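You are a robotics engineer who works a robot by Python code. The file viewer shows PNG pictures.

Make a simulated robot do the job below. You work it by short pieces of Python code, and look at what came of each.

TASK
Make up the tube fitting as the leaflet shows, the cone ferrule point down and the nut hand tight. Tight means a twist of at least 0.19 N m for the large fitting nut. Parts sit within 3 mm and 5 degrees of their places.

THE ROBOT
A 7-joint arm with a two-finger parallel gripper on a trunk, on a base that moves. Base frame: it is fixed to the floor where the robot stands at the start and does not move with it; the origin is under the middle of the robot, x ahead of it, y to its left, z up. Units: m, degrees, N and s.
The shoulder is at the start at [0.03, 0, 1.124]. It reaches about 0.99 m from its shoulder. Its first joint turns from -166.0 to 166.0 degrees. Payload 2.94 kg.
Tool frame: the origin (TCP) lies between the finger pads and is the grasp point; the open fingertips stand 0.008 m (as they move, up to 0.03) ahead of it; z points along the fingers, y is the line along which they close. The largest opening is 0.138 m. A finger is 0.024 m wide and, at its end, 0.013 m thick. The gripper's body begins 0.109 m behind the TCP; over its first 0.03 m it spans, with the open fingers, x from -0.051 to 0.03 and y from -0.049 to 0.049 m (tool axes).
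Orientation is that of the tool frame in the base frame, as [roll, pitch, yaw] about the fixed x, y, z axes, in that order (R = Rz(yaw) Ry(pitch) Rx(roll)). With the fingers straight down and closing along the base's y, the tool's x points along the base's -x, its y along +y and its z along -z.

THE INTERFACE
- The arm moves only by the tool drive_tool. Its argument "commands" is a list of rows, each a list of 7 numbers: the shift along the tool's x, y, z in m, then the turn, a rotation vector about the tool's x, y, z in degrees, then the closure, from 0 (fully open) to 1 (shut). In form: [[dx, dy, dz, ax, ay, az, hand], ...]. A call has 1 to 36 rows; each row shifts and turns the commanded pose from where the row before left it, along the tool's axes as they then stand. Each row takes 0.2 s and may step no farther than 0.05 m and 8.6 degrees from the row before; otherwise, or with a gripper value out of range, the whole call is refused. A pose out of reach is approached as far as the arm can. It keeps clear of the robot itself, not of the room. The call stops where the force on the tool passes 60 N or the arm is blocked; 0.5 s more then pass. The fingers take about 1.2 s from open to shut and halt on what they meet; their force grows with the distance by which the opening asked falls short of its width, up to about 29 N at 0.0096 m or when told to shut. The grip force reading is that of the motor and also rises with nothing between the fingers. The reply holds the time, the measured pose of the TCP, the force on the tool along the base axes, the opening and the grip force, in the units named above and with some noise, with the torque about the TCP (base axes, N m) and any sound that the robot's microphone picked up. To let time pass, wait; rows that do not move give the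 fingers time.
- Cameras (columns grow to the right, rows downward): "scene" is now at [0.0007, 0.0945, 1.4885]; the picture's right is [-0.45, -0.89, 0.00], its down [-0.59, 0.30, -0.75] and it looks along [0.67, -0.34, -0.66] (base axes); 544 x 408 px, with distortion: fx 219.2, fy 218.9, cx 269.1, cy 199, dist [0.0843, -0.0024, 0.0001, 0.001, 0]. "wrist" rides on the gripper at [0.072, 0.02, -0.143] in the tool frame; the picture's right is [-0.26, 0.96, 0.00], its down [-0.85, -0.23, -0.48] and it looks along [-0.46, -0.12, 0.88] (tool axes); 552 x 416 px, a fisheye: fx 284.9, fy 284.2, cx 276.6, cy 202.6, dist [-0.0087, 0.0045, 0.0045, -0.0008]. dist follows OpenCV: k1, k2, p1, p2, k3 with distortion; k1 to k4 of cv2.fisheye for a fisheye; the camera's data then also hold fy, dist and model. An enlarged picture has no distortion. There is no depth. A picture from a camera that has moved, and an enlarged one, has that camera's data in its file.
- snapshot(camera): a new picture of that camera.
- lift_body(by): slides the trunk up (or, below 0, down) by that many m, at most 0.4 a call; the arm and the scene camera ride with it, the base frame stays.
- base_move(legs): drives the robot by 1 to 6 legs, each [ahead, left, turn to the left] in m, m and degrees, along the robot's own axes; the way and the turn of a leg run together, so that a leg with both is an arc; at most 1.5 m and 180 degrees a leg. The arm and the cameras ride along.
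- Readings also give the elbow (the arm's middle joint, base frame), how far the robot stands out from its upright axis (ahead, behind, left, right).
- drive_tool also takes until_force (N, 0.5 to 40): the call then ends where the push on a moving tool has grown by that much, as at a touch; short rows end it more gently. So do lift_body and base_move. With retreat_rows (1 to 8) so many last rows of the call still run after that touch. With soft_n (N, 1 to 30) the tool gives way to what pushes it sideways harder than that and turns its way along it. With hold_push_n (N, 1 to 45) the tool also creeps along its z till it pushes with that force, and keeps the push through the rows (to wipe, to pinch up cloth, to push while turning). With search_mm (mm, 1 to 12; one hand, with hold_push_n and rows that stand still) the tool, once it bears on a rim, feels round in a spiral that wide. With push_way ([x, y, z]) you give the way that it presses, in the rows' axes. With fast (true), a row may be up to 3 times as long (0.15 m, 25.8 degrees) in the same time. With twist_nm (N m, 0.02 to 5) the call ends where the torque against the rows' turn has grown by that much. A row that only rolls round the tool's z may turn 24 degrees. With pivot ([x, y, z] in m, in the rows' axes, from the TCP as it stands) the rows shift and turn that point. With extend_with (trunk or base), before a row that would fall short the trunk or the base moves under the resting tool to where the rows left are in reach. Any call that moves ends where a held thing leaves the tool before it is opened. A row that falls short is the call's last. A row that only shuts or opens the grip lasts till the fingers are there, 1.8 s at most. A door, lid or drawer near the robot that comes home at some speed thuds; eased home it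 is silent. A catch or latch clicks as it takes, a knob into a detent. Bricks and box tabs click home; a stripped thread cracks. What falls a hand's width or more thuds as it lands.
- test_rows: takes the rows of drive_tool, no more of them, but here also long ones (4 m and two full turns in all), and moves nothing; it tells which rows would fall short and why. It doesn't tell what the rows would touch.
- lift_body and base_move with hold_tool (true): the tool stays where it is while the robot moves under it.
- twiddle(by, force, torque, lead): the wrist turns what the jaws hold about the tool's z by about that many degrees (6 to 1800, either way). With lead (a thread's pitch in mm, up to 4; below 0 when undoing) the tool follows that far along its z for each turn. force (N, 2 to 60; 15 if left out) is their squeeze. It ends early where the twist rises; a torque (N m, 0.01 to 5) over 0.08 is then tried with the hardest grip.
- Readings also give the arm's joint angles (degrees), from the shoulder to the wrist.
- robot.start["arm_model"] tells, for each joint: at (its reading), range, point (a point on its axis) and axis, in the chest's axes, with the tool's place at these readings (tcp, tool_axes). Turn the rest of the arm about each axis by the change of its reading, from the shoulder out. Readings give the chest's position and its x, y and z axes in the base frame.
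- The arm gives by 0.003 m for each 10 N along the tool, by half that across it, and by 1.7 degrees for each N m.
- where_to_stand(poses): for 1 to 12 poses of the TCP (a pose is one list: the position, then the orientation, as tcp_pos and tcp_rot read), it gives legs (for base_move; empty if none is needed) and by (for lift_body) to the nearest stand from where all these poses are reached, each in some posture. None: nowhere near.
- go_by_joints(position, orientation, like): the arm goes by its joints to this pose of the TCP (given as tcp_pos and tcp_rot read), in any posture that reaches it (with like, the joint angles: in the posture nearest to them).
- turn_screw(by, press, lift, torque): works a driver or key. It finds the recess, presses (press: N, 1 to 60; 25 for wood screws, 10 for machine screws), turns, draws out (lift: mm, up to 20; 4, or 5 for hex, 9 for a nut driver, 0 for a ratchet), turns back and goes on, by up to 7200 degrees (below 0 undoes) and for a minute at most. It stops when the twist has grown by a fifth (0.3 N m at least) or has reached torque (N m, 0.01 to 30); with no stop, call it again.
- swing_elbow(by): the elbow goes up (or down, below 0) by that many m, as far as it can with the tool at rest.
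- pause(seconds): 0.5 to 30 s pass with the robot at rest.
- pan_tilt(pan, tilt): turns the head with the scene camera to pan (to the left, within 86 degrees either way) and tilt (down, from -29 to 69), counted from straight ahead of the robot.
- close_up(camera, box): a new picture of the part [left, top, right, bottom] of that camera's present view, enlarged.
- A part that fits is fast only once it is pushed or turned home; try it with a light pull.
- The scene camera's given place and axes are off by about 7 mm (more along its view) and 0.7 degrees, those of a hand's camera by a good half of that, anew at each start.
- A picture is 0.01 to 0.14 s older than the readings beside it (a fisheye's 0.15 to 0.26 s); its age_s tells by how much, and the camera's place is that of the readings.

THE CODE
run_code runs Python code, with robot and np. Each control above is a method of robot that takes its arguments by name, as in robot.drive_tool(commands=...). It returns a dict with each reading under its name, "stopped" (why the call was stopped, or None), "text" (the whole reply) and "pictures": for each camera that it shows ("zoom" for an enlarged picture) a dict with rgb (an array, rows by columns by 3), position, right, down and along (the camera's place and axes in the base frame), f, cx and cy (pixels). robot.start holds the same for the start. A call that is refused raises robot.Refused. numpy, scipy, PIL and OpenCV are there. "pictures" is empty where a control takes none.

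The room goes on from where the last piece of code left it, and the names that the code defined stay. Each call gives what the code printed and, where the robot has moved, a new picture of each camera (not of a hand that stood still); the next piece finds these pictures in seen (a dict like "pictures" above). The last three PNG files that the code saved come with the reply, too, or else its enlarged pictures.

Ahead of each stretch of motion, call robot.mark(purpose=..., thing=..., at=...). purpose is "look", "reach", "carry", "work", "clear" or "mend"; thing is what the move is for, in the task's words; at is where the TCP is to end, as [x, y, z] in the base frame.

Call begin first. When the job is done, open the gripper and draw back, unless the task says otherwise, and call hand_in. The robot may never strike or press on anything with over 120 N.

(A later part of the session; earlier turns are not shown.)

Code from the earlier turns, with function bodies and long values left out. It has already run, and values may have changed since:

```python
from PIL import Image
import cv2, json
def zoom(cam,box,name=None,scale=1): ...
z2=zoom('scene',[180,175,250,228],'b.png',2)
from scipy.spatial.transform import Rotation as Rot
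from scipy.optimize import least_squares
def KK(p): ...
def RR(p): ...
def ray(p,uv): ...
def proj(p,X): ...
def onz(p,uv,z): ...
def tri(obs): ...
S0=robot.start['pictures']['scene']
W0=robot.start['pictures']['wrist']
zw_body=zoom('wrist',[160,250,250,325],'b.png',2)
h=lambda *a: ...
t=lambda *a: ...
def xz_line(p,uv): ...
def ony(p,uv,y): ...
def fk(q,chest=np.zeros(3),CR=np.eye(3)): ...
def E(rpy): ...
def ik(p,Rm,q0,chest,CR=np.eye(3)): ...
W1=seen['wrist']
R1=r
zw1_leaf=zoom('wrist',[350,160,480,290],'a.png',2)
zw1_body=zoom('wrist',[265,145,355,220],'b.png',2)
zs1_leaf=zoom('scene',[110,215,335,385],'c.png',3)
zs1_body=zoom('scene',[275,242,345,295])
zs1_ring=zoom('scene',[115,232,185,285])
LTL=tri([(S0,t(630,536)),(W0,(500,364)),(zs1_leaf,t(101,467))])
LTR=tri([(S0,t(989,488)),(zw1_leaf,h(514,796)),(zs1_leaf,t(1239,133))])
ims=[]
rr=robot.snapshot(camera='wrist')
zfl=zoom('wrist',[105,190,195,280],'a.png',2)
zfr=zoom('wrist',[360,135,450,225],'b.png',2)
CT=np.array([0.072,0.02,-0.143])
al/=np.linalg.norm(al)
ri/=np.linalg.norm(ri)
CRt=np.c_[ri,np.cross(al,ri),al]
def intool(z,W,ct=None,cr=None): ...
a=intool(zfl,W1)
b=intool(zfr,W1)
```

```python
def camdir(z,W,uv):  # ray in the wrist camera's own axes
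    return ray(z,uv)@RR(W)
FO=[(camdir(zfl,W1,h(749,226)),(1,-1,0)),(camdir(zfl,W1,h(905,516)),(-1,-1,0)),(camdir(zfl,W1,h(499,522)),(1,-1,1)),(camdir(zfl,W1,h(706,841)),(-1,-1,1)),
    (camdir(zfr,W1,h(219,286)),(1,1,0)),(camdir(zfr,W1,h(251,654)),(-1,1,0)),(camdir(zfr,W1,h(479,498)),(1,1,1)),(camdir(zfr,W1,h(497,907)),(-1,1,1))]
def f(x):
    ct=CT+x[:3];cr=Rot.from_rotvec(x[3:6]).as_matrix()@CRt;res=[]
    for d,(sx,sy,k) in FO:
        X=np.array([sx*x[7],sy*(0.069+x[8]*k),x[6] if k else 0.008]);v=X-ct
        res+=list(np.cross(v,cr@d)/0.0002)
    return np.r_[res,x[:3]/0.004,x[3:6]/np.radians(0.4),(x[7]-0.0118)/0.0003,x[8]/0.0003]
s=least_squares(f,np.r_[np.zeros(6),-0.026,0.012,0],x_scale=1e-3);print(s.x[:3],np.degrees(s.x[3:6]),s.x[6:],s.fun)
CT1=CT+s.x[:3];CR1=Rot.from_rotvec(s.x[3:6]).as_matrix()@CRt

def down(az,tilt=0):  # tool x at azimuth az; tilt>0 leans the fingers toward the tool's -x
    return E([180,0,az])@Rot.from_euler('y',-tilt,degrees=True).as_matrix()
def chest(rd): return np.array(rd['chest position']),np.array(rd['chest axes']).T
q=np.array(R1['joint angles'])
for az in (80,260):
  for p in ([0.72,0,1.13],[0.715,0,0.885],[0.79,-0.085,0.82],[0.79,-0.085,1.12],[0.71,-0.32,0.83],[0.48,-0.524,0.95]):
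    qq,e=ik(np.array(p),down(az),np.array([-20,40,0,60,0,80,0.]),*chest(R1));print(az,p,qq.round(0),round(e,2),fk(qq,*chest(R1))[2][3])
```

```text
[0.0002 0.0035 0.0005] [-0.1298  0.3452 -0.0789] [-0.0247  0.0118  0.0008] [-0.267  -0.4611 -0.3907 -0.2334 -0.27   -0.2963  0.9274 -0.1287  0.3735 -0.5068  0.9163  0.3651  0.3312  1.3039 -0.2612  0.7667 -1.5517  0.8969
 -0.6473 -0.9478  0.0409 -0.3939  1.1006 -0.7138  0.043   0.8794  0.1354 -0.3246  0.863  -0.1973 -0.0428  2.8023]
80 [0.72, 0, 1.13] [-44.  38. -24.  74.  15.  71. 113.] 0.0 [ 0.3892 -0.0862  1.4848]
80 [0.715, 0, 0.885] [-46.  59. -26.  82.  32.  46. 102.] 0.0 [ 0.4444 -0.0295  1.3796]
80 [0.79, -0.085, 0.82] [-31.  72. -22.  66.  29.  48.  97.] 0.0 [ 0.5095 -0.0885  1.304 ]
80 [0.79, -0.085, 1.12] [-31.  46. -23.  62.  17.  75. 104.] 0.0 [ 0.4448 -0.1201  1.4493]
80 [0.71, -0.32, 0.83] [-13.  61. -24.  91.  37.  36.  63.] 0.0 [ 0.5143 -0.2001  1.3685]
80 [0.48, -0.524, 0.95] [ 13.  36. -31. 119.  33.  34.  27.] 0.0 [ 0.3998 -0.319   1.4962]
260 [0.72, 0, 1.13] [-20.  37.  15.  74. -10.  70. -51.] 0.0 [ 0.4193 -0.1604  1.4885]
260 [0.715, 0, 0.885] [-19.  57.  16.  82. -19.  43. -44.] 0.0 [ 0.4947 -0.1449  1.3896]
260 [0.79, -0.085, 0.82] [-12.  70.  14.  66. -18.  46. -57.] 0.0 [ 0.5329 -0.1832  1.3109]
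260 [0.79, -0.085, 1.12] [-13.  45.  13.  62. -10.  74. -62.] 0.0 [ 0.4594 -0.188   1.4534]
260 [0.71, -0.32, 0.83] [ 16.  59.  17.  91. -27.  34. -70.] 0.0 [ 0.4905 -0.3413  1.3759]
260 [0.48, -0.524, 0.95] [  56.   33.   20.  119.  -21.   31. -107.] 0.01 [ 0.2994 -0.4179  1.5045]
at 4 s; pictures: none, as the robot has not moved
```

```python
from scipy.spatial.transform import Slerp
cmd={'p':np.array([0.3120,-0.5234,1.1686]),'R':down(173.55),'g':0.0}
LOG=[]
def clo(w): return float(np.clip(1-w/0.138,0,1))
def rounded(pts,rad):
    pts=[np.array(p,float) for p in pts];out=[pts[0]]
    for i in range(1,len(pts)-1):
        a,b,c=pts[i-1:i+2];la=np.linalg.norm(a-b);lc=np.linalg.norm(c-b)
        r_=min(rad,la*(0.95 if i==1 else .5),lc*(0.95 if i==len(pts)-2 else .5));A=b+(a-b)/la*r_;C=b+(c-b)/lc*r_
        for u in np.linspace(0,1,20): out.append((1-u)**2*A+2*u*(1-u)*b+u*u*C)
    out.append(pts[-1]);return np.array(out)
def plan(pts,R1_=None,g=None,step=0.042,rad=0.07,rspan=(0,1),gspan=(0,1),nmin=2):
    R0=cmd['R'];R1_=R0 if R1_ is None else R1_;g0=cmd['g'];g=g0 if g is None else g
    P=rounded([cmd['p']]+list(pts),rad);s=np.r_[0,np.cumsum(np.linalg.norm(np.diff(P,axis=0),axis=1))];L=max(s[-1],1e-9)
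    rv=Rot.from_matrix(R0.T@R1_).as_rotvec()
    for n in range(nmin,200):
        k=np.arange(n)+.5;v=np.minimum(1,np.minimum(k,n-k)/2.5);u=np.cumsum(v)/v.sum()
        ur=np.clip((u-rspan[0])/(rspan[1]-rspan[0]),0,1);ug=np.clip((u-gspan[0])/(gspan[1]-gspan[0]),0,1)
        if np.diff(np.r_[0,u]).max()*L<=step and np.diff(np.r_[0,ur]).max()*np.degrees(np.linalg.norm(rv))<=8.2: break
    return [(np.array([np.interp(a*L,s,P[:,j]) for j in range(3)]),R0@Rot.from_rotvec(rv*b).as_matrix(),g0+(g-g0)*c) for a,b,c in zip(u,ur,ug)]
def torows(poses):
    p,Rm=cmd['p'],cmd['R'];rows=[]
    for p2,R2,g in poses:
        rows.append([float(x) for x in np.r_[Rm.T@(p2-p),Rot.from_matrix(Rm.T@R2).as_rotvec(degrees=True),g]]);p,Rm=p2,R2
    return rows
def report(r):
    e=Rot.from_matrix(E(r['tcp_rot'])@cmd['R'].T).as_rotvec(degrees=True)
    print('t',r['clock'],'stopped',r['stopped'],'pos',r['tcp_pos'],'dpos mm',((np.array(r['tcp_pos'])-cmd['p'])*1000).round(1),'drot',e.round(2),'F',r['force'],'T',r['torque'],'w',r['grip_width'],'ff',r['finger_force'],'q',r['joint angles'],'elbow',r['elbow'],'chest',r['chest position'])
    std={'clock','tcp_pos','tcp_rot','force','torque','grip_width','finger_force','joint angles','elbow','trunk travel left (down, up)','robot x, y, heading','stands out','chest position','chest axes','head pan, tilt'}
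    for l in r['text'].split('\n'):
        if l.split(':')[0] not in std: print('   >',l)
def run(poses,**kw):
    global last
    r=robot.drive_tool(commands=torows(poses),**kw)
    cmd['p'],cmd['R'],cmd['g']=poses[-1];last=r;report(r);LOG.append((dict(cmd),r));return r
def test(poses):
    print(robot.test_rows(commands=torows(poses))['text'])
ps=plan([[0.722,-0.002,1.17],[0.722,-0.002,1.09]],down(258),clo(0.06),rad=0.05)
test(ps)
robot.mark(purpose='reach',thing='tube',at=[0.722,-0.002,1.09])
R2=run(ps)
```

```text
would fall short: row 3, 4, 5, 6 (row 3: the arm would meet the robot's body; short by 0.04 m and 5.0 degrees; another posture of the arm reaches the last pose; with extend_with the robot looks for a place from which the rows are in reach)
t 5.3 stopped None pos [0.3329, -0.4975, 1.1668] dpos mm [-389.1 -495.5   76.8] drot [ -0.09  -0.07 -80.6 ] F [-0.9, -0.1, -0.1] T [0.03, 0.0, 0.0] w 0.1297 ff 0.0 q [7.7, -10.5, -42.7, 126.8, -8.3, 61.2, -49.9] elbow [0.1405, -0.2392, 1.5787] chest [0.1564, -0.2232, 1.2199]
   > out of reach, approached as far as the arm can: row 3 (row 3: the arm would meet the robot's body; short by 0.041 m and 5.0 degrees)
   > joints allow a turn about the tool's z of: [80.0, -20.0]
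at 5 s; pictures: scene, wrist
```

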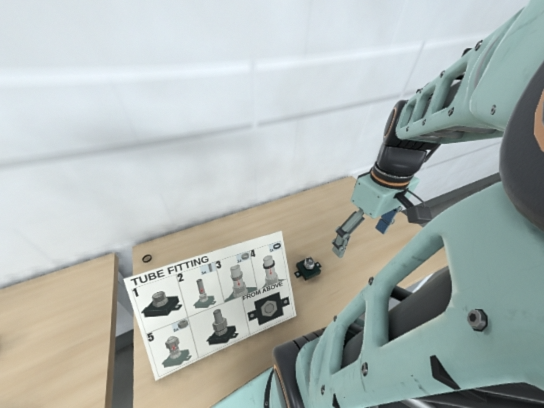

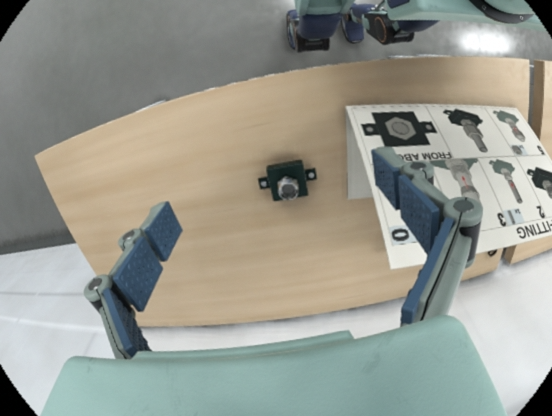

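```python
def meas(r):
    p,Rm,_=fk(np.array(r['joint angles']),*chest(r))
    return (p+np.array(r['tcp_pos']))/2,Rot.from_matrix([Rm,E(r['tcp_rot'])]).mean().as_matrix()
def sync(r):
    cmd['p'],cmd['R']=meas(r)
sync(R2);cmd['g']=clo(0.1297)
W2=seen['wrist'];zw2_body=zoom('wrist',[243,143,333,218])
for mid in ([0.52,-0.42,1.17],[0.55,-0.45,1.17],[0.5,-0.40,1.17]):
    ps=plan([mid,[0.722,-0.002,1.17],[0.722,-0.002,1.09]],down(258),clo(0.06),rad=0.15)
    print(mid,len(ps));test(ps)
print(np.array([p[0] for p in ps]))
```

```text
[0.52, -0.42, 1.17] 20
every row is in reach
[0.55, -0.45, 1.17] 20
every row is in reach
[0.5, -0.4, 1.17] 19
every row is in reach
[[ 0.3404 -0.4938  1.1672]
 [ 0.362  -0.4811  1.1676]
 [ 0.3975 -0.4592  1.1682]
 [ 0.4314 -0.4348  1.1687]
 [ 0.4634 -0.4079  1.1692]
 [ 0.4932 -0.3786  1.1695]
 [ 0.5206 -0.3471  1.1698]
 [ 0.5455 -0.3135  1.1699]
 [ 0.5678 -0.2782  1.17  ]
 [ 0.5882 -0.2418  1.17  ]
 [ 0.6086 -0.2053  1.17  ]
 [ 0.629  -0.1688  1.17  ]
 [ 0.6493 -0.1323  1.17  ]
 [ 0.6697 -0.0958  1.17  ]
 [ 0.69   -0.0594  1.1696]
 [ 0.7092 -0.025   1.1571]
 [ 0.7203 -0.0051  1.1231]
 [ 0.7219 -0.0021  1.0984]
 [ 0.722  -0.002   1.09  ]]
at 5 s; pictures: scene, wrist, 041_zoom.png
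```

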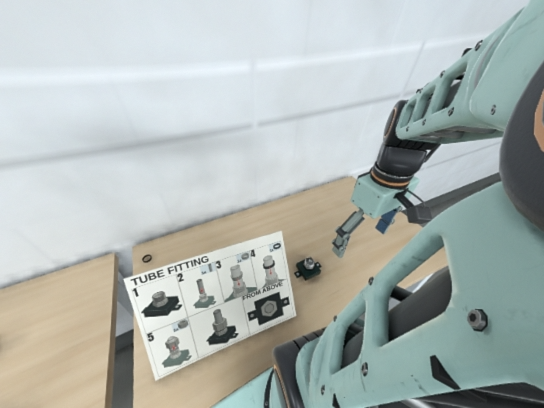

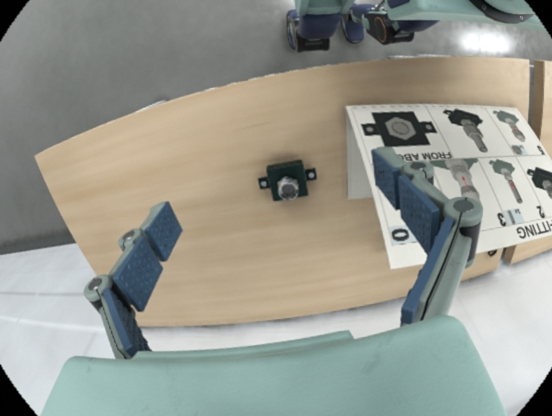

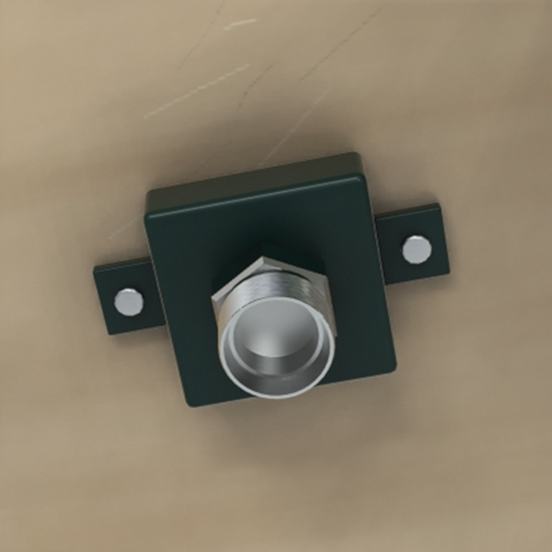

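```python
def go(poses,**kw):
    tx=robot.test_rows(commands=torows(poses))['text']
    if not tx.startswith('every row is in reach'): raise RuntimeError(tx)
    return run(poses,**kw)
ps=plan([[0.53,-0.42,1.17],[0.722,-0.002,1.17],[0.722,-0.002,1.09]],down(258),clo(0.06),rad=0.15)
robot.mark(purpose='reach',thing='tube',at=[0.722,-0.002,1.09])
R3=go(ps)
```

```text
t 9.8 stopped None pos [0.72, -0.0007, 1.0917] dpos mm [-2.   1.3  1.7] drot [ 0.31  0.04 -0.1 ] F [-0.5, 0.4, -0.2] T [0.0, 0.02, 0.03] w 0.06 ff 0.1 q [-30.8, 38.0, -2.6, 77.3, 2.0, 64.6, -56.4] elbow [0.4123, -0.1256, 1.4817] chest [0.1564, -0.223, 1.2195]
   > joints allow a turn about the tool's z of: [260.0, -150.0]
at 10 s; pictures: scene, wrist
```

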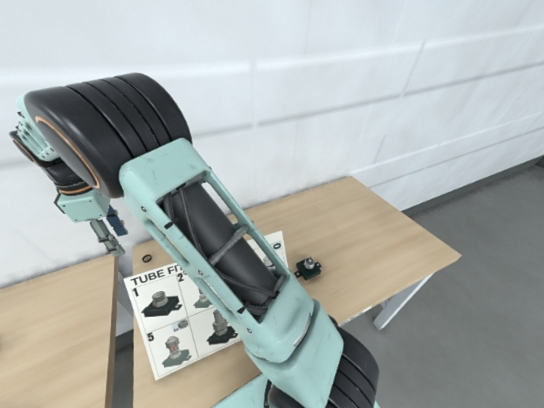

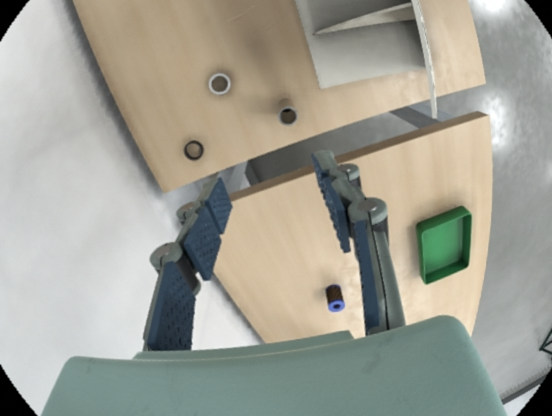

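```python
W3=seen['wrist'];S3=seen['scene']
def zc(u,v,name=None,hw=40,cam='wrist'):
    return zoom(cam,[max(0,u-hw),max(0,v-hw*0.75),u+hw,v+hw*0.75],name,2)
z3_tube=zc(288,112,'a.png');z3_cone=zc(219,84,'b.png');z3_ring=zc(194,150,'c.png')
z3_nut=zoom('wrist',[130,0,330,20]);z3_fl=zc(215,205);z3_fr=zc(335,180);z3_hand=zoom('scene',[30,140,190,280])
print(z3_tube['f'],z3_cone['f'],z3_ring['f'])
```

```text
1828.0 1659.3 1706.3
at 10 s; pictures: a.png, b.png, c.png
```

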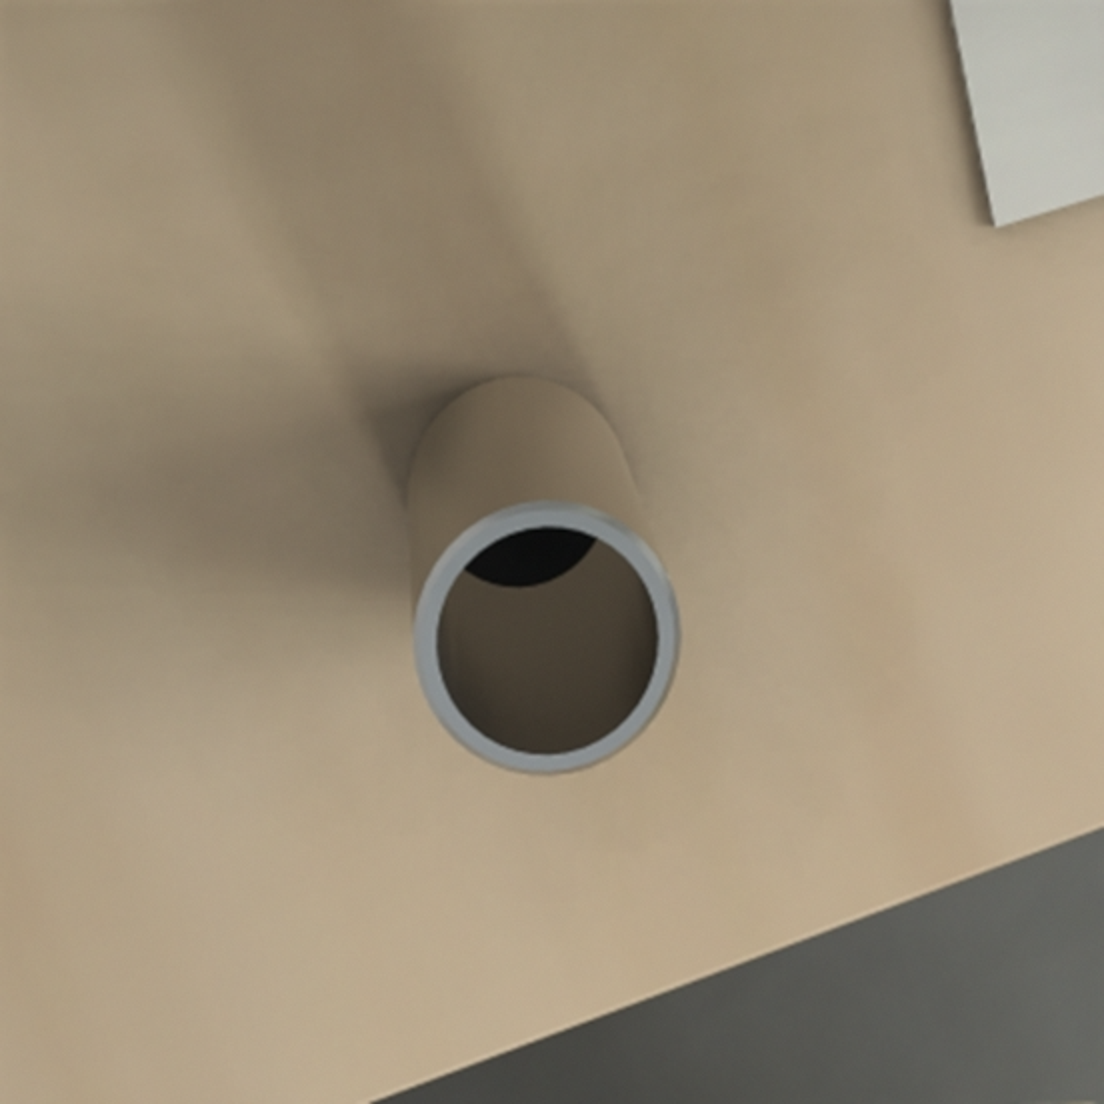

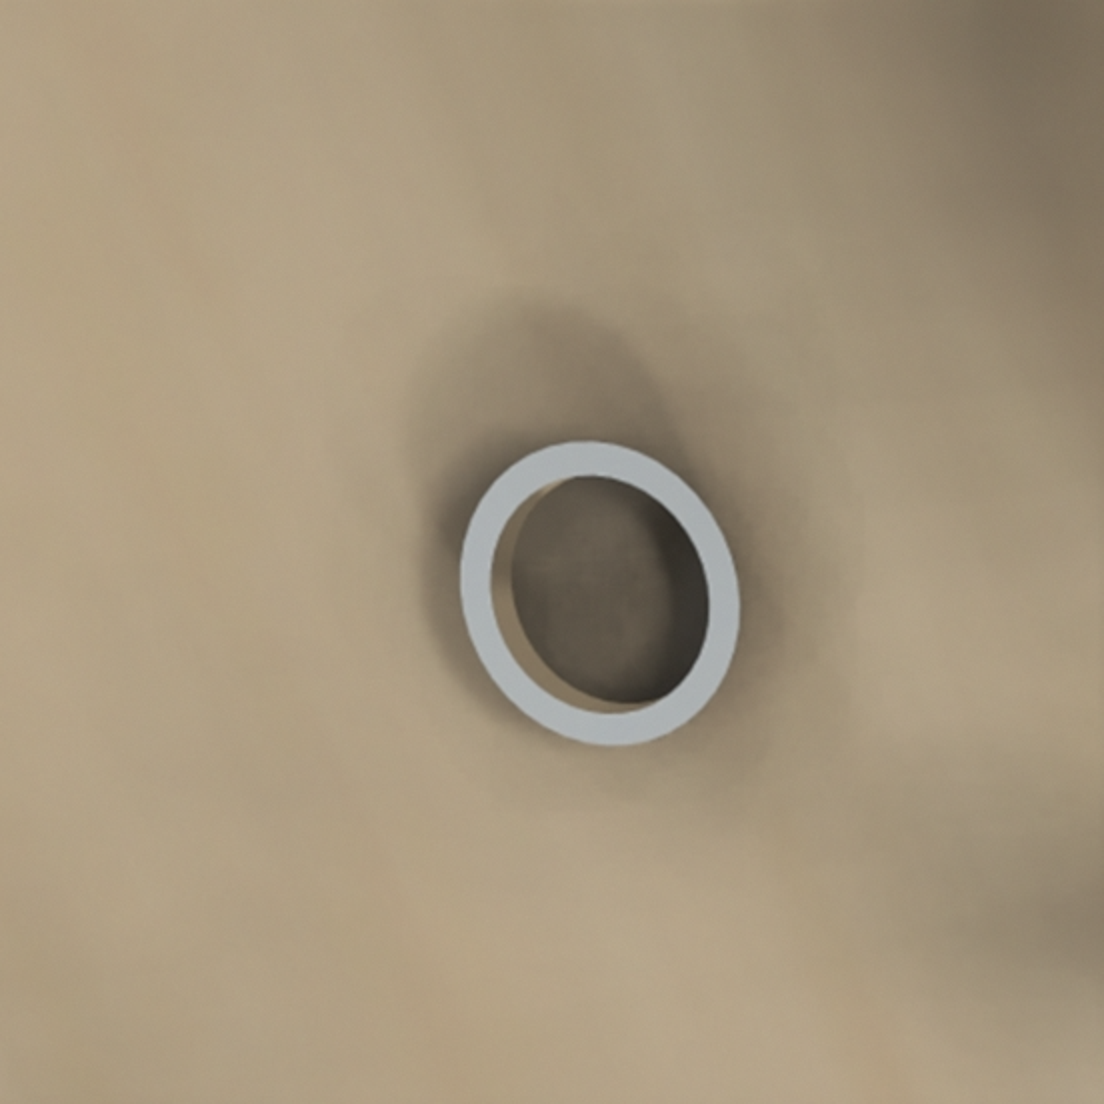

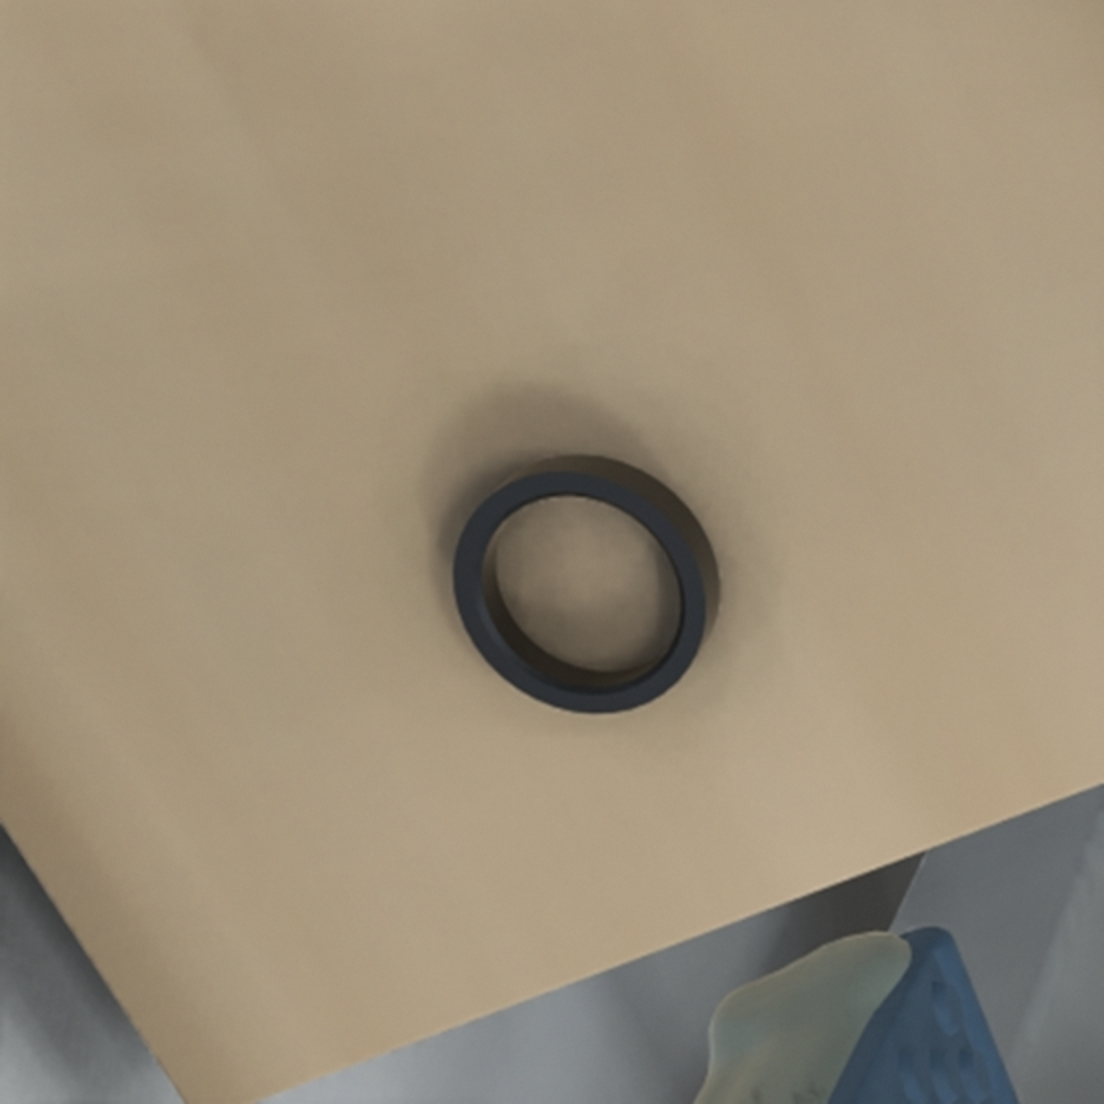

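```python
def sv(z,name,sc=2):
    im=Image.fromarray(z['rgb'] if isinstance(z,dict) else z);im.resize((im.width*sc,im.height*sc),Image.BICUBIC).save(name)
sv(z3_nut,'a.png');sv(z3_hand,'b.png');sv(np.hstack([z3_fl['rgb'],z3_fr['rgb']]),'c.png',1)
```

```text
at 10 s; pictures: a.png, b.png, c.png
```

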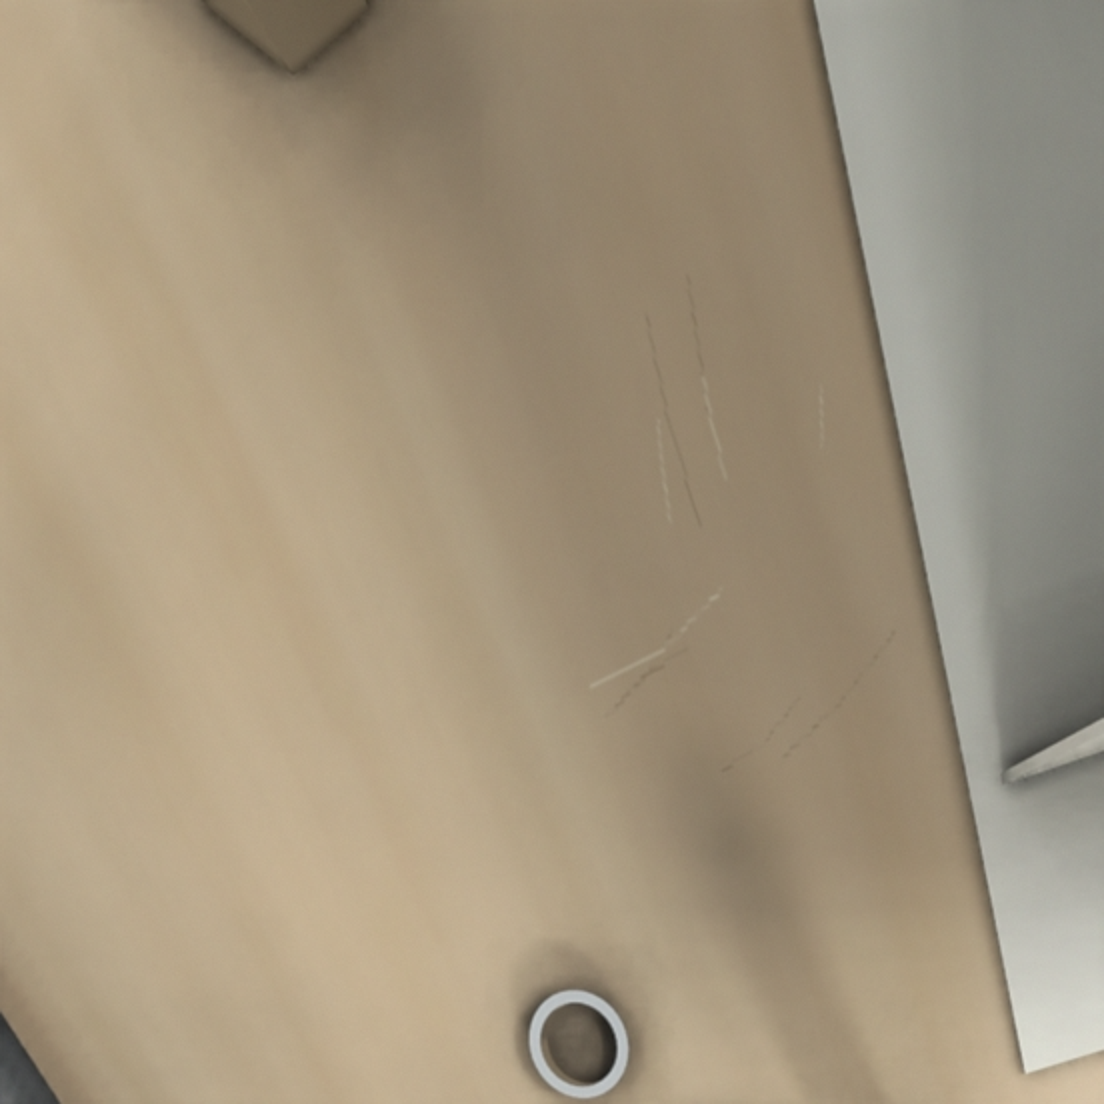

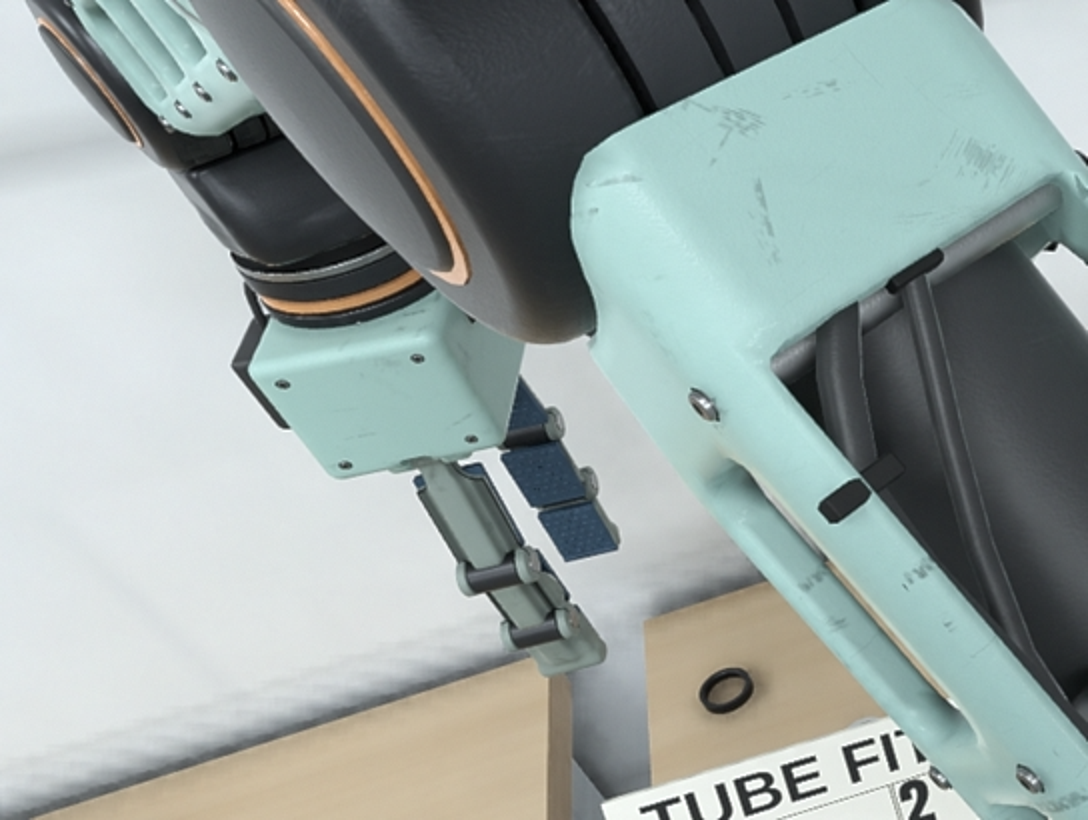

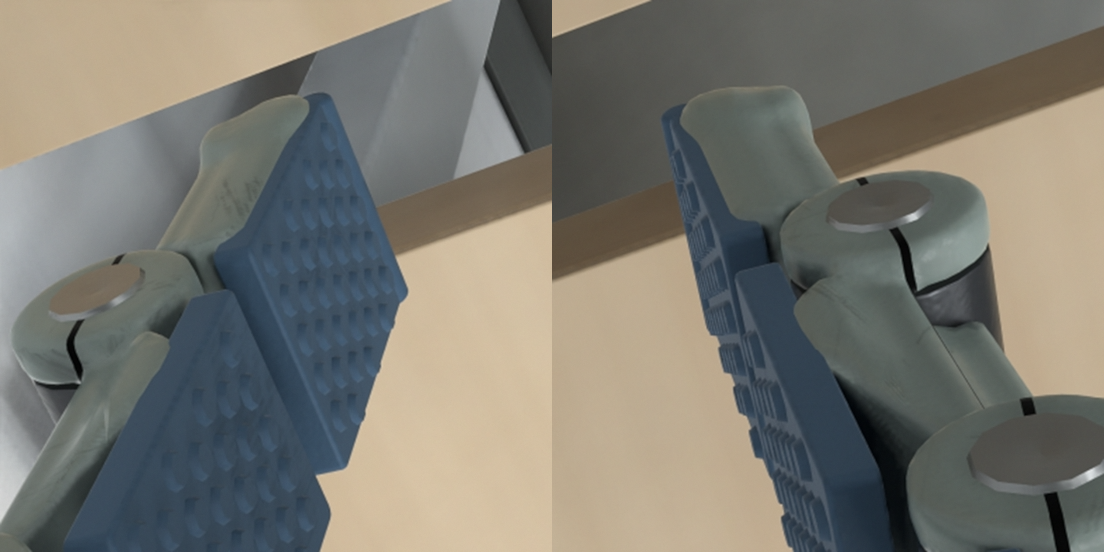

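```python
from scipy.ndimage import map_coordinates, gaussian_filter
CT=np.array([0.072,0.0196,-0.1427])
def toolpose(z):
    Rt=RR(z)@CRt.T;return np.array(z['position'])-Rt@CT,Rt
def cor(z,pose=None):
    pt,Rt=toolpose(z) if pose is None else pose
    M=Rt@CR1;q=dict(z);q.update(position=pt+Rt@CT1,right=M[:,0],down=M[:,1],along=M[:,2]);return q
def tl(z): return cor(z,(np.zeros(3),np.eye(3)))
def circ(c,r,n=(0,0,1),th=None):
    n=np.array(n,float);n/=np.linalg.norm(n);a=np.array([1.,0,0]);a-=n*(a@n);a/=np.linalg.norm(a);b=np.cross(n,a)
    th=np.linspace(0,2*np.pi,120,endpoint=False) if th is None else th
    return np.array(c)+r*(np.outer(np.cos(th),a)+np.outer(np.sin(th),b))
def edges(p,c,r,n=(0,0,1),th=None,w=5,sign=0,minG=1.5):
    im=gaussian_filter(p['rgb'].astype(float),(0.7,0.7,0))
    U=proj(p,circ(c,r,n,th));th_=np.linspace(0,2*np.pi,120,endpoint=False) if th is None else th
    T=proj(p,circ(c,r,n,th_+0.01))-U;N=np.c_[T[:,1],-T[:,0]];N/=np.linalg.norm(N,axis=1)[:,None]
    N*=np.sign(((U-proj(p,c))*N).sum(1))[:,None]
    s=np.arange(-w,w+.01,0.1);out=[]
    for u,nn in zip(U,N):
        xy=u+s[:,None]*nn
        if xy.min()<1 or xy[:,0].max()>im.shape[1]-2 or xy[:,1].max()>im.shape[0]-2: continue
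        v=np.stack([map_coordinates(im[...,k],[xy[:,1],xy[:,0]],order=1) for k in range(3)],1)
        g=gaussian_filter(np.gradient(v,0.1,axis=0),(4,0),mode='nearest');g=np.linalg.norm(g,axis=1)/1.73 if sign==0 else sign*g.mean(1)
        i=g.argmax()
        if g[i]>minG and 0<i<len(s)-1: out.append(xy[i])
    return np.array(out)
def fit2(P):
    c0=P[:,:2].mean(0);s=least_squares(lambda x:(np.linalg.norm(P[:,:2]-x[:2],axis=1)-x[2])*1000,np.r_[c0,0.015],loss='cauchy',f_scale=0.08,x_scale=1e-3)
    return s.x,np.median(np.abs(s.fun))
def fitc(p,pts,z,th=None,sign=0,w=4):
    x,_=fit2(onz(p,[h(*u) for u in pts],z))
    for ww in (w,2.5,1.5):
        e=edges(p,[x[0],x[1],z],x[2],th=th,w=ww,sign=sign);x,m=fit2(onz(p,e,z))
    return x,m,e
def draw(p,circs,name,pts=None,sc=2):
    im=cv2.resize(p['rgb'],None,fx=sc,fy=sc,interpolation=cv2.INTER_CUBIC)
    cols=[(255,0,0),(0,255,0),(0,255,255),(255,255,0),(255,0,255)]
    for i,C in enumerate(circs):
        for u in proj(p,C).reshape(-1,2): cv2.circle(im,tuple(int(round(v)) for v in (u+.5)*sc-.5),1,cols[i%5],-1)
    Image.fromarray(im).save(name)
p=cor(z3_tube);print(toolpose(z3_tube)[0],Rot.from_matrix(toolpose(z3_tube)[1]).as_euler('xyz',degrees=True),R3['tcp_rot'],meas(R3)[0])
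xo,m,e_tube_o=fitc(p,[(415,637),(680,637),(548,502),(548,773)],0.878);print('tube out',xo,m)
xi,m,e_tube_i=fitc(p,[(437,640),(658,640),(548,527),(548,754)],0.878);print('tube in',xi,m)
print('tube bottom',fit2(onz(p,[h(*u) for u in [(407,488),(428,418),(470,385),(520,374),(575,391),(615,432),(632,478)]],0.79)))
print('tube top tri',tri([(p,proj(p,[xi[0],xi[1],0.878])),(z2,h(497,407))]))
p=cor(z3_cone)
x,m,e_cone_o=fitc(p,[(461,580),(740,605),(586,440),(615,745)],0.803);print('cone out',x,m)
x,m,e_cone_i=fitc(p,[(491,585),(709,605),(590,475),(612,714)],0.803);print('cone in',x,m)
p=cor(z3_ring)
x,m,e_ring_o=fitc(p,[(454,578),(706,610),(565,472),(595,713)],0.798);print('ring out',x,m)
print('ring tri',tri([(p,proj(p,[x[0],x[1],0.798])),(z2,h(424,267)),(zs1_ring,h(491,398))]))
x,m,_=fitc(p,[(483,578),(681,605),(568,495),(595,689)],0.798);print('ring in',x,m)
print('nut',onz(cor(z3_nut),[h(293,72),h(207,2),h(368,5)],0.79))
a=tl(z3_fl);b=tl(z3_fr)
print(ony(a,(329,94),-0.03),ony(a,(408.5,295),-0.03),ony(b,(661.5-552,112),0.03),ony(b,(710-552,333),0.03))
print('leaflet top',tri([(cor(W3),(435,118)),(S0,t(630,536)),(zs1_leaf,t(101,467))]))
```

```text
[ 0.7208 -0.0021  1.0901] [-179.8954    0.3382 -102.0926] [179.9, 0.3, -102.1] [ 0.7206 -0.0011  1.0917]
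tube out [ 0.7006 -0.0007  0.0126] 0.018771160781372483
tube in [ 0.7006 -0.0005  0.0104] 0.017803136736682136
tube bottom (array([0.7007, 0.    , 0.013 ]), np.float64(0.16912010345164832))
tube top tri (array([ 0.7006, -0.001 ,  0.8921]), [0.002305894440331641, 0.0023058944403316823])
cone out [ 0.7715 -0.0797  0.0164] 0.021186780497603475
cone in [ 0.7716 -0.0797  0.0129] 0.021290293643405796
ring out [ 0.867  -0.0074  0.0164] 0.02547715941375421
ring tri (array([ 0.8574, -0.0087,  0.8249]), [0.0030180728593033656, 0.0022198273466007288, 0.0036984581101926635])
ring in [ 0.8667 -0.0075  0.0129] 0.02888889792470803
nut [[ 0.715  -0.3027  0.79  ]
 [ 0.7264 -0.3217  0.79  ]
 [ 0.6911 -0.3031  0.79  ]]
[ 0.0122 -0.03    0.0275] [-0.0117 -0.03    0.0277] [0.0142 0.03   0.0226] [-0.0094  0.03    0.0227]
leaflet top (array([0.6052, 0.0055, 1.0704]), [0.0043790021480988916, 8.2575121429108e-05, 0.004396549584883466])
at 10 s; pictures: none, as the robot has not moved
```

```python
def meas(r):
    p,Rm,_=fk(np.array(r['joint angles']),*chest(r));ps_=[p,np.array(r['tcp_pos'])];Rs=[Rm,E(r['tcp_rot'])]
    W=r['pictures'].get('wrist')
    if W is not None:
        a,b=toolpose(W);ps_.append(a);Rs.append(b)
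    return np.mean(ps_,0),Rot.from_matrix(Rs).mean().as_matrix()
sync(R3)
robot.mark(purpose='reach',thing='tube',at=[0.701,-0.001,0.955])
R4=go(plan([[0.701,-0.001,0.955]],down(258),clo(0.05)))
W4=R4['pictures']['wrist'];print(toolpose(W4)[0],fk(np.array(R4['joint angles']),*chest(R4))[0])
u=proj(cor(W4),[0.7006,-0.001,0.885]);z4_tube=zc(*u,'a.png',hw=50)
u=proj(cor(W4),[0.7715,-0.0797,0.81]);z4_cone=zc(*u,'b.png')
u=proj(cor(W4),[0.863,-0.008,0.81]);z4_ring=zc(*u,'c.png')
print(toolpose(z4_tube)[0])
```

```text
t 11.4 stopped None pos [0.7027, -0.0004, 0.9556] dpos mm [1.7 0.6 0.6] drot [-0.13  0.34 -0.  ] F [-0.2, -0.1, 0.4] T [0.03, 0.02, 0.02] w 0.0521 ff 0.0 q [-32.1, 46.8, -3.1, 86.5, 3.0, 47.1, -56.4] elbow [0.4456, -0.1046, 1.4426] chest [0.1558, -0.2232, 1.2207]
   > joints allow a turn about the tool's z of: [270.0, -150.0]
Traceback (most recent call last):
  File "code21", line 11, in <module>
    W4=R4['pictures']['wrist'];print(toolpose(W4)[0],fk(np.array(R4['joint angles']),*chest(R4))[0])
       ~~~~~~~~~~~~~~^^^^^^^^^
KeyError: 'wrist'
at 11 s; pictures: scene, wrist
```

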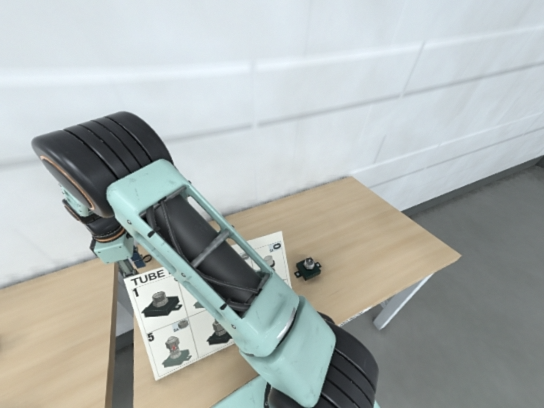

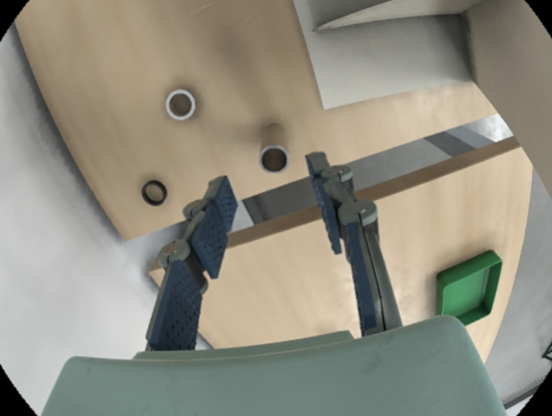

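```python
W4=seen['wrist'];print(toolpose(W4)[0],fk(np.array(R4['joint angles']),*chest(R4))[0],Rot.from_matrix(toolpose(W4)[1]).as_euler('xyz',degrees=True),R4['tcp_rot'])
z4_tube=zc(273,150,'a.png',hw=50);z4_cone=zc(180,104,'b.png');z4_ring=zc(153,192,'c.png',hw=55)
print(toolpose(z4_tube)[0],R4['pictures'].keys())
```

```text
[ 0.7014 -0.0013  0.954 ] [ 0.7013 -0.0019  0.9554] [ 179.8865   -0.1551 -102.073 ] [179.7, -0.2, -102.0]
[ 0.7014 -0.0013  0.954 ] dict_keys([])
at 11 s; pictures: a.png, b.png, c.png
```

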